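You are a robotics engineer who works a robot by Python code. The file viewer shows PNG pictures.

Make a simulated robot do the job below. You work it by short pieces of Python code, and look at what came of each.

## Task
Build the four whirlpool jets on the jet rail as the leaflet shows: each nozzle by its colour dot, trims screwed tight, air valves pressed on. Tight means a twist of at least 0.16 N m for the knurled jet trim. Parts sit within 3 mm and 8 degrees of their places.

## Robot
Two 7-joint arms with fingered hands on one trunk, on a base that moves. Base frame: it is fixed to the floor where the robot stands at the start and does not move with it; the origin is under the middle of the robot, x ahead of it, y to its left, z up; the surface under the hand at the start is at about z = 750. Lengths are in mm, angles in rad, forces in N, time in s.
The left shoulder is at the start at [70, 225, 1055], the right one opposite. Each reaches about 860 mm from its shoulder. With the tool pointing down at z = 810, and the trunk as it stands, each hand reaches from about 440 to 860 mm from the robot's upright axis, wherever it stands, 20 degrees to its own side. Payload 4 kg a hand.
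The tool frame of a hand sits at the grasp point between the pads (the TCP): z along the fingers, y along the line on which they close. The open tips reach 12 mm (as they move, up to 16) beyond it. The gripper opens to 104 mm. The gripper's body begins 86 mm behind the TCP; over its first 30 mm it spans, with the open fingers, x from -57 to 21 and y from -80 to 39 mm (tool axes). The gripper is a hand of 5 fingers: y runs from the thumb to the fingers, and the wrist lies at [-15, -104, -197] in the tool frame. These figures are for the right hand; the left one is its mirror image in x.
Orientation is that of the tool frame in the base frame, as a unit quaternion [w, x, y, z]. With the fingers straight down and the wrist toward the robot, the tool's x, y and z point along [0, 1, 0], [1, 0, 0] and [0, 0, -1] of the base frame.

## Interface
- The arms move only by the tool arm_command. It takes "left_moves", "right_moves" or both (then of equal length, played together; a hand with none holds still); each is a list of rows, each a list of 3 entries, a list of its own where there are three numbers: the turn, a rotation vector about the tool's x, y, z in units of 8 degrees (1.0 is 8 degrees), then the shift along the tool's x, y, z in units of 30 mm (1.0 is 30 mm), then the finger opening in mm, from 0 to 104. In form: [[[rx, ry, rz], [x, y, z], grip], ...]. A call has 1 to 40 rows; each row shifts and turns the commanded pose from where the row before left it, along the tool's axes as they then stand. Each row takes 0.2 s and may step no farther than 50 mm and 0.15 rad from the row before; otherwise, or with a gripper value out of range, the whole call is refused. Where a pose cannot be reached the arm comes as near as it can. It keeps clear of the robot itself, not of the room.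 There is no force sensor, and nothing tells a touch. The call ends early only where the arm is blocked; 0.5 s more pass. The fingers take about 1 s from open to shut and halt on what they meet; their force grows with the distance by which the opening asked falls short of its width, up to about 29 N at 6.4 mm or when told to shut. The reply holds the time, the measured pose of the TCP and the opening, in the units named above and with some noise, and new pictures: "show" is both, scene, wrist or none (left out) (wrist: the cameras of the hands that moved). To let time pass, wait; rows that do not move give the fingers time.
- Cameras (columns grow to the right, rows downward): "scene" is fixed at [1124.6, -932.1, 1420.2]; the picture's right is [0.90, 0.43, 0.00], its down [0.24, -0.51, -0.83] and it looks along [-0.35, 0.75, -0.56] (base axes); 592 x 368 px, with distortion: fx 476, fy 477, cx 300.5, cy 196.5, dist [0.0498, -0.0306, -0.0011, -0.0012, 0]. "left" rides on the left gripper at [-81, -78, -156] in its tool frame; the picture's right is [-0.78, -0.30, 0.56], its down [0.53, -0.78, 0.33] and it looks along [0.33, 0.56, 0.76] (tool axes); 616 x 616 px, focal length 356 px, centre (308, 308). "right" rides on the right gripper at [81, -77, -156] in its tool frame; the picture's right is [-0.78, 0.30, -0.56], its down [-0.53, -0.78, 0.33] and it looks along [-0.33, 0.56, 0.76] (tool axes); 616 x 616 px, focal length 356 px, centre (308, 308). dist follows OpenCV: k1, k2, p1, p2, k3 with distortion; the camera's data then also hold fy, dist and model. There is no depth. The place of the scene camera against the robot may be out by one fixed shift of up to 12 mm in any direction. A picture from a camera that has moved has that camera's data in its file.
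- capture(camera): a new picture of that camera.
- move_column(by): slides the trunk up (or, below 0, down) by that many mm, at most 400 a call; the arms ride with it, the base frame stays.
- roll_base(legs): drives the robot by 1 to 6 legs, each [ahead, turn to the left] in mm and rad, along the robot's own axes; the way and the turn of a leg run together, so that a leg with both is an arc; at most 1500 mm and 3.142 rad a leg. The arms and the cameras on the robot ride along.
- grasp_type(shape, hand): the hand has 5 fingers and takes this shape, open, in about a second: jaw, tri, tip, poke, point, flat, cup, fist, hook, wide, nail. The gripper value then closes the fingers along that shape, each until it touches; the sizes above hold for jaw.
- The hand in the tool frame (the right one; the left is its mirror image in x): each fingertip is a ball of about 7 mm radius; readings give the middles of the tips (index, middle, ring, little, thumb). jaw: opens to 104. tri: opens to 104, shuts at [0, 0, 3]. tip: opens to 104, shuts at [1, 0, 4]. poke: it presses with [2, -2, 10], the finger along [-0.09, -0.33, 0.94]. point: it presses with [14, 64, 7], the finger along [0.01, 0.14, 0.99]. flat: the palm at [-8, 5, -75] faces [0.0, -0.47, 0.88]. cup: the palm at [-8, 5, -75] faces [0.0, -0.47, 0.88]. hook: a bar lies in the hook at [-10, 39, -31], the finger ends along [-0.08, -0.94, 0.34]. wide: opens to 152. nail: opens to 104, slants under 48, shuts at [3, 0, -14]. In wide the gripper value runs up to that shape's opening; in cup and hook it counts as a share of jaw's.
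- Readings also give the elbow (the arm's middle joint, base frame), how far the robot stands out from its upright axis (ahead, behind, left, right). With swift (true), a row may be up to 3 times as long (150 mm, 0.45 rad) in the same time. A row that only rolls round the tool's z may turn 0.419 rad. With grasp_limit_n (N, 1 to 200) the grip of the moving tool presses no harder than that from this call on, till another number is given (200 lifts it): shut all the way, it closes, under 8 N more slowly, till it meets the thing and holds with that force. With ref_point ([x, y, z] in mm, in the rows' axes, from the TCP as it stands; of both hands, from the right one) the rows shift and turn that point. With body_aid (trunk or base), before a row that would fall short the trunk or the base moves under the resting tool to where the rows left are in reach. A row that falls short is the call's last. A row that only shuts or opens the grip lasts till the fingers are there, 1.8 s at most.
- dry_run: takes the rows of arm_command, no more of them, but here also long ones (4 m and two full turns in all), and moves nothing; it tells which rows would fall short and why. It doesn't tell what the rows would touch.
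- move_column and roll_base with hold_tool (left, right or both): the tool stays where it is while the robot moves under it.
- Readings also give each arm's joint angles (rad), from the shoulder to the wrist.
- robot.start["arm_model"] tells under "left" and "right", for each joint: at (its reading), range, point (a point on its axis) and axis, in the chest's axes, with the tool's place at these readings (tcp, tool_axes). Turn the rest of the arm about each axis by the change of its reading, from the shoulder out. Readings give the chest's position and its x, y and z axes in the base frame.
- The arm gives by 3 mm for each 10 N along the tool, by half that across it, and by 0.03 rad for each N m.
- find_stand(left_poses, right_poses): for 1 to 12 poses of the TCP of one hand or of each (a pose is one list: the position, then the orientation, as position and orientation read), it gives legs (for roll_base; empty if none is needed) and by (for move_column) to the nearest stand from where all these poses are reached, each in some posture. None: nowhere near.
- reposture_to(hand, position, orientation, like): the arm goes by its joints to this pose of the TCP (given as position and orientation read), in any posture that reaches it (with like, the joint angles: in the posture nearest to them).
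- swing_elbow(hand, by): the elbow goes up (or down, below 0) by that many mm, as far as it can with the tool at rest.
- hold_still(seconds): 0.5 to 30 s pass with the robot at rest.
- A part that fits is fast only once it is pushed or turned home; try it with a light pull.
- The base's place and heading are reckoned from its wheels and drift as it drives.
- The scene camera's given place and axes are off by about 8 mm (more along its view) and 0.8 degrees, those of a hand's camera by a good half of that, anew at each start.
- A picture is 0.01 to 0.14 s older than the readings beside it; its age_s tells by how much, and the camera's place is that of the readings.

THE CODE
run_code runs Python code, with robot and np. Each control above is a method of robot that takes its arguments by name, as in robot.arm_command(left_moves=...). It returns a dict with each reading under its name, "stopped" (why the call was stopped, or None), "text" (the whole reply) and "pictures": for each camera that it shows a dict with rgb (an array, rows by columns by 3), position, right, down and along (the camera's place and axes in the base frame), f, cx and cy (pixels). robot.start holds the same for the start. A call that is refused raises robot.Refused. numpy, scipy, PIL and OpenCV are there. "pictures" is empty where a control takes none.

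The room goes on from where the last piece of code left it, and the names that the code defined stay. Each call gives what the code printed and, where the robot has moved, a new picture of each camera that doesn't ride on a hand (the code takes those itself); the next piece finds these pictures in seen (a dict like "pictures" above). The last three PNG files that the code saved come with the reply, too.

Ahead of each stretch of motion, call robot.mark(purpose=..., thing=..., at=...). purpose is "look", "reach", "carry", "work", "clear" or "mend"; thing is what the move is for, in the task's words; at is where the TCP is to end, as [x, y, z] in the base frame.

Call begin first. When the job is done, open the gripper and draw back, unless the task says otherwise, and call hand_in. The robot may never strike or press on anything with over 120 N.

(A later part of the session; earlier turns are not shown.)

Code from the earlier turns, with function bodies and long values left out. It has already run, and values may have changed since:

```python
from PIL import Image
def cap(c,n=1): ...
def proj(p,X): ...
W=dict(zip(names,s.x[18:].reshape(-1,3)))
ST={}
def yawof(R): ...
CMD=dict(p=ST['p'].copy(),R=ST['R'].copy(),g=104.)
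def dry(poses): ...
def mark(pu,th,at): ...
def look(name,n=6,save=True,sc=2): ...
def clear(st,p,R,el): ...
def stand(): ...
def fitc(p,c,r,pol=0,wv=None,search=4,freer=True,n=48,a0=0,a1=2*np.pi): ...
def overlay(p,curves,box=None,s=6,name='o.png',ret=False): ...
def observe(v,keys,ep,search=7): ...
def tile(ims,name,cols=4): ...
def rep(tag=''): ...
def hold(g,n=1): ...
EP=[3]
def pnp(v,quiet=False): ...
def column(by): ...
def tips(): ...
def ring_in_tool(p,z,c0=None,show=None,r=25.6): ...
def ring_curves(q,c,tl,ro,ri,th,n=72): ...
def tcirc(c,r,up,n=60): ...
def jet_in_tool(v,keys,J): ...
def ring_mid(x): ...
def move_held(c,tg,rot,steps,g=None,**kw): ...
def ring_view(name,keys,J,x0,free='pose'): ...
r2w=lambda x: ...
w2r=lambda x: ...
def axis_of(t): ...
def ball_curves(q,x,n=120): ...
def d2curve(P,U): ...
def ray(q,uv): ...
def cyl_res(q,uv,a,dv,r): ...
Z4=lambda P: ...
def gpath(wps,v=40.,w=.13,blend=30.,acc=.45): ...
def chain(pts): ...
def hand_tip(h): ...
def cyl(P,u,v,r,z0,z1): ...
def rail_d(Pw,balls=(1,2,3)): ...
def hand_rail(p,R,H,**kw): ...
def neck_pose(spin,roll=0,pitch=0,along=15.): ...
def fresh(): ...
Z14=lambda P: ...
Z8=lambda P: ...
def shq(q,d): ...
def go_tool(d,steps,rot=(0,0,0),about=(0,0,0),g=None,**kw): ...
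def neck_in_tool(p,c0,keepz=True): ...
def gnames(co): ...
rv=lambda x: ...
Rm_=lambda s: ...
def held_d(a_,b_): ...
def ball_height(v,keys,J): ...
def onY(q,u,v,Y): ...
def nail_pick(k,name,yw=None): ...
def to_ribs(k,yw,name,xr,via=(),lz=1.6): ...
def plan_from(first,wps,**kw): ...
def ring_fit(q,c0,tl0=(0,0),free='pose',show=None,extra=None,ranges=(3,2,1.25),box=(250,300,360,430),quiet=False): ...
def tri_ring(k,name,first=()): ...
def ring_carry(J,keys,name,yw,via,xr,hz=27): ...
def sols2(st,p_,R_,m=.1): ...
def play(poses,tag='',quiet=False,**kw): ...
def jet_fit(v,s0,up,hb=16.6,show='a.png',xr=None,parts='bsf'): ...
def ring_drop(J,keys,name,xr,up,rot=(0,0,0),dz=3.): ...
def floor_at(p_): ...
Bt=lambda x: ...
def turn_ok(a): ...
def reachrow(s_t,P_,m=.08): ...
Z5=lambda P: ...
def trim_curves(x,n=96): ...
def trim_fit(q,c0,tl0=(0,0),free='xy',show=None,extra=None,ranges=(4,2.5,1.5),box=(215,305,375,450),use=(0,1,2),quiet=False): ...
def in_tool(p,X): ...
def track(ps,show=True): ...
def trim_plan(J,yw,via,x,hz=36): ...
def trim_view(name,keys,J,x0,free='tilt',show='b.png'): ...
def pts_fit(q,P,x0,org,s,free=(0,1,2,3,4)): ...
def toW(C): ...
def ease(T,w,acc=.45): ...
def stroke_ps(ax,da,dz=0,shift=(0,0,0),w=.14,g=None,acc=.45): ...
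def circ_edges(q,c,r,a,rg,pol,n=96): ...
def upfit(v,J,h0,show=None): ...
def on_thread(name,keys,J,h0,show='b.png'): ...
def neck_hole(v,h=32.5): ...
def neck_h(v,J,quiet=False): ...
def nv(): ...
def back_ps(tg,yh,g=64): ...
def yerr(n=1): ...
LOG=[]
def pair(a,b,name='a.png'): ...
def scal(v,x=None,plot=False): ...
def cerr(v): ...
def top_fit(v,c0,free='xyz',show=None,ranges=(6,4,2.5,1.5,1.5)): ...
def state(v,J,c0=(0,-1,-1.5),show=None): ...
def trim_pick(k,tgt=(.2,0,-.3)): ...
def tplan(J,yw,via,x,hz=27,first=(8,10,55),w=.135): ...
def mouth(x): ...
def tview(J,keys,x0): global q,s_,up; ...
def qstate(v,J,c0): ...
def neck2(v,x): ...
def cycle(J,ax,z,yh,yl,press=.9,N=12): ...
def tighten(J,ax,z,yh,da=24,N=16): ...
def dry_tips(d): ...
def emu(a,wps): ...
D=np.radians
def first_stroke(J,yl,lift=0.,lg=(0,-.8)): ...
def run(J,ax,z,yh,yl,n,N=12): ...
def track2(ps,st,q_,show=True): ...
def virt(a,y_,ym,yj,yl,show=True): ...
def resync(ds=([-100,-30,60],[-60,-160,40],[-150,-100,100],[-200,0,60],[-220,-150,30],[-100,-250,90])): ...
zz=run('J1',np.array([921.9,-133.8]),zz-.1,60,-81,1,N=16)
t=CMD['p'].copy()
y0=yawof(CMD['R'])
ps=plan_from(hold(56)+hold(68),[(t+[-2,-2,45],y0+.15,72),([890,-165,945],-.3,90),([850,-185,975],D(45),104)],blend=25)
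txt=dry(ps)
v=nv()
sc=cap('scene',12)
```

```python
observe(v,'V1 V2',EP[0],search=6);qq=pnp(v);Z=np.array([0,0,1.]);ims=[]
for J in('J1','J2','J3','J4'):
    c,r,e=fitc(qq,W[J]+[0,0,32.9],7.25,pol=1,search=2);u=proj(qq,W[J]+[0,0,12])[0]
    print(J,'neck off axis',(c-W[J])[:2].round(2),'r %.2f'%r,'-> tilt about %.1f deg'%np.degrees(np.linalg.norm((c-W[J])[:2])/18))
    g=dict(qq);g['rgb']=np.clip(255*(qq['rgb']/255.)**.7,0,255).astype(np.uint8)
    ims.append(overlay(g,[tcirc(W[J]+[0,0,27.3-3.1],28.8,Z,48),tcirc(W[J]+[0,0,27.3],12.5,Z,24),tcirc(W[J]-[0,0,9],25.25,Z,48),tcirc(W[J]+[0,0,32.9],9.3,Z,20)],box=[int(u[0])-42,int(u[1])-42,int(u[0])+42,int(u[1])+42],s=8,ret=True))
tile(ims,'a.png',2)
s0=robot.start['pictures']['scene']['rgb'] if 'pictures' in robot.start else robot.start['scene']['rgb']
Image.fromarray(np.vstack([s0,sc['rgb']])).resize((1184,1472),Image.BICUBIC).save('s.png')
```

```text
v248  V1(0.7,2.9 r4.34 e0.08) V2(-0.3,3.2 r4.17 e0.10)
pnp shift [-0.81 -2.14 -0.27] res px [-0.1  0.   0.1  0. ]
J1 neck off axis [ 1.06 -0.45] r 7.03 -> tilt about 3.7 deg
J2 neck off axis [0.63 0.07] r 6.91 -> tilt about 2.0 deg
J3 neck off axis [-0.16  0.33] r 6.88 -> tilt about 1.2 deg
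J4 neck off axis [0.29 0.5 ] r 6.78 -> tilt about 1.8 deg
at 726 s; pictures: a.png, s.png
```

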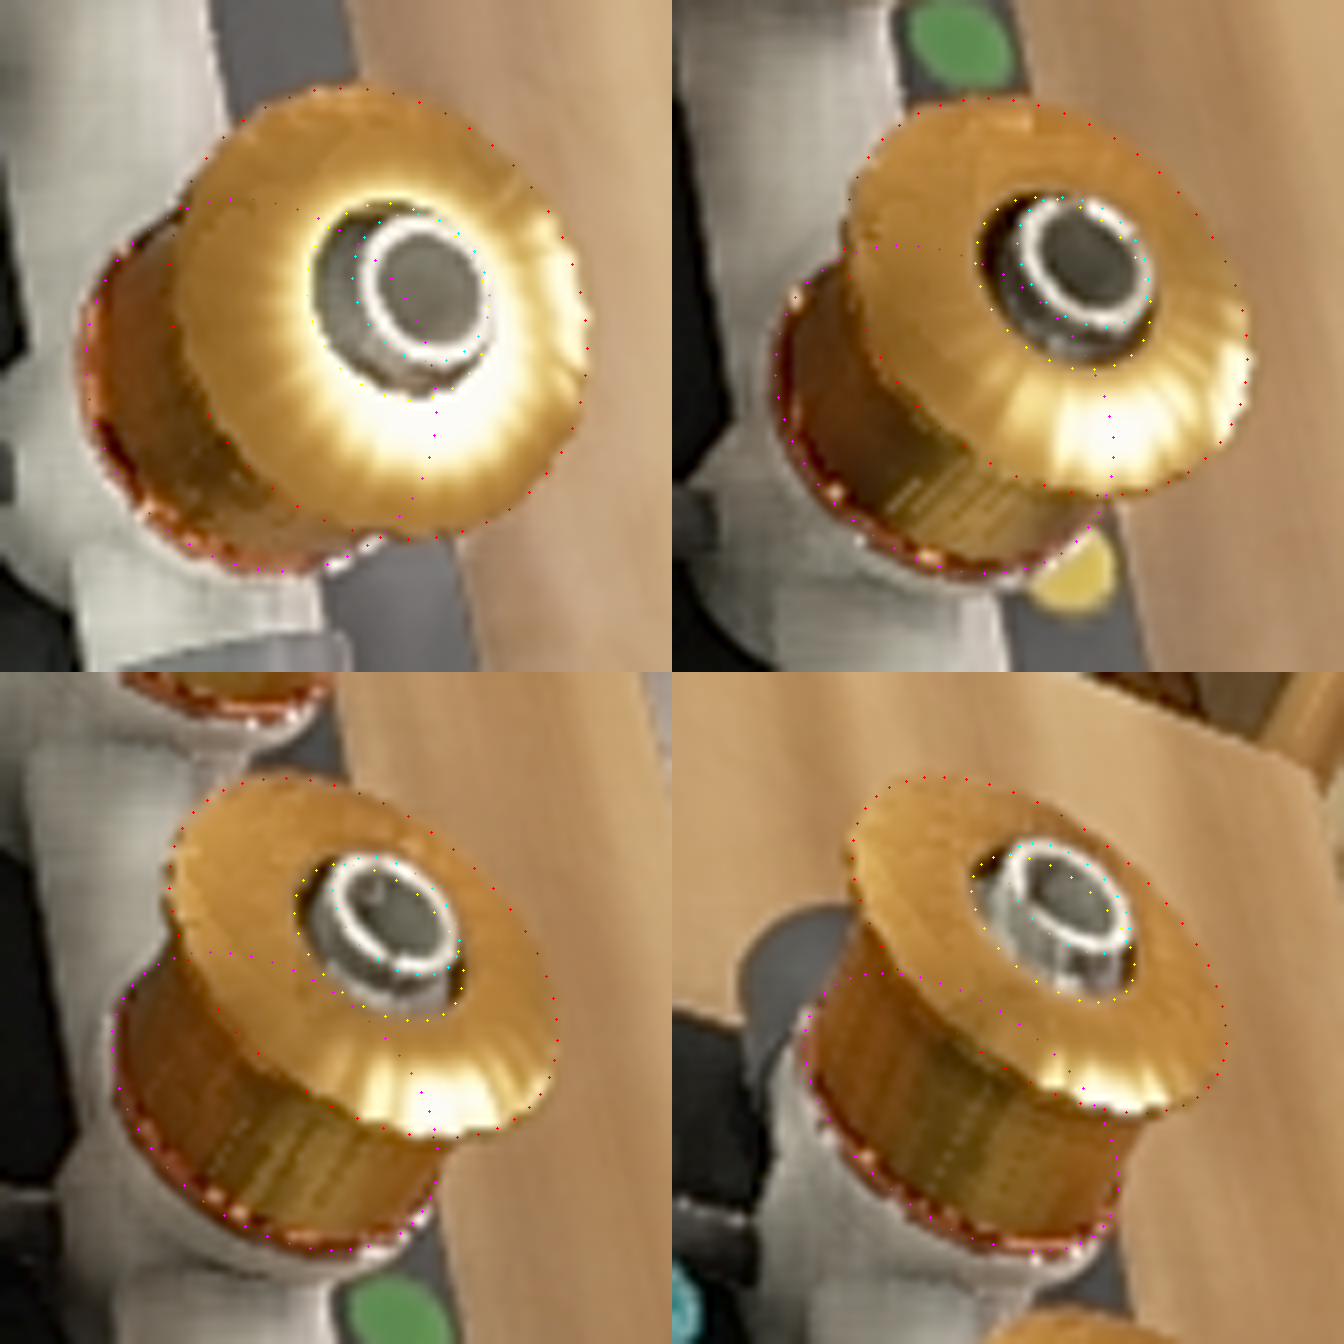

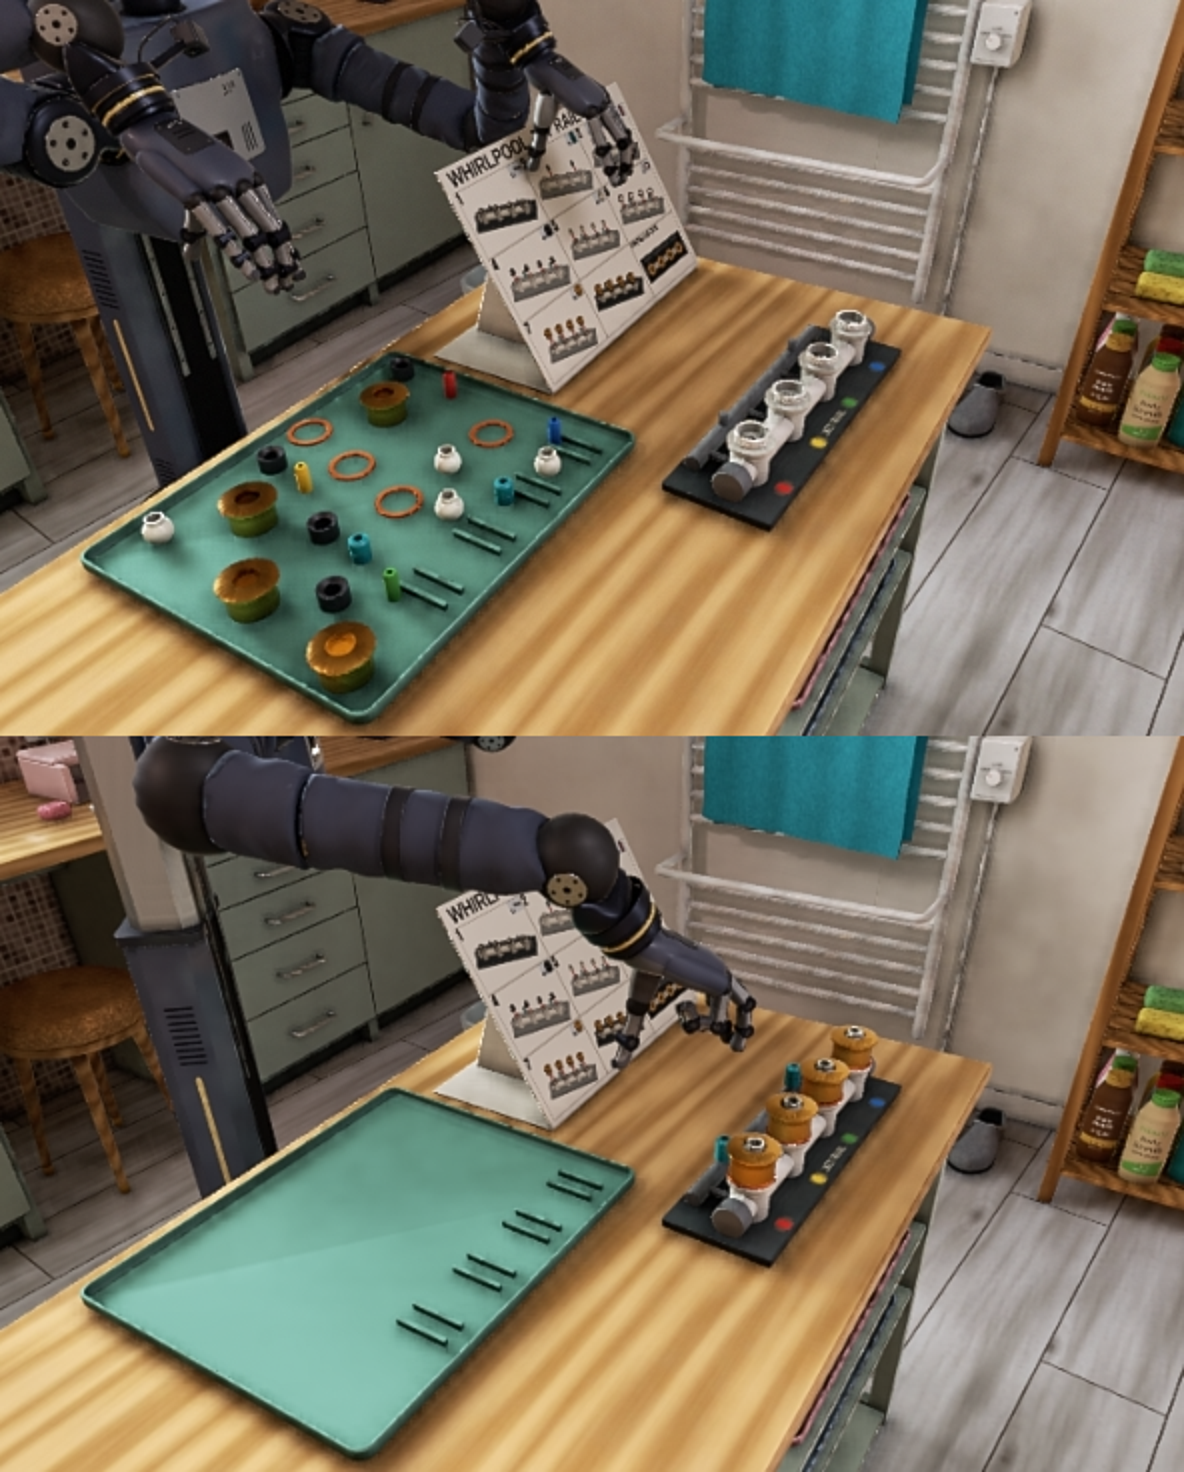

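Request:
hand_in()

```text
Handed in.
```

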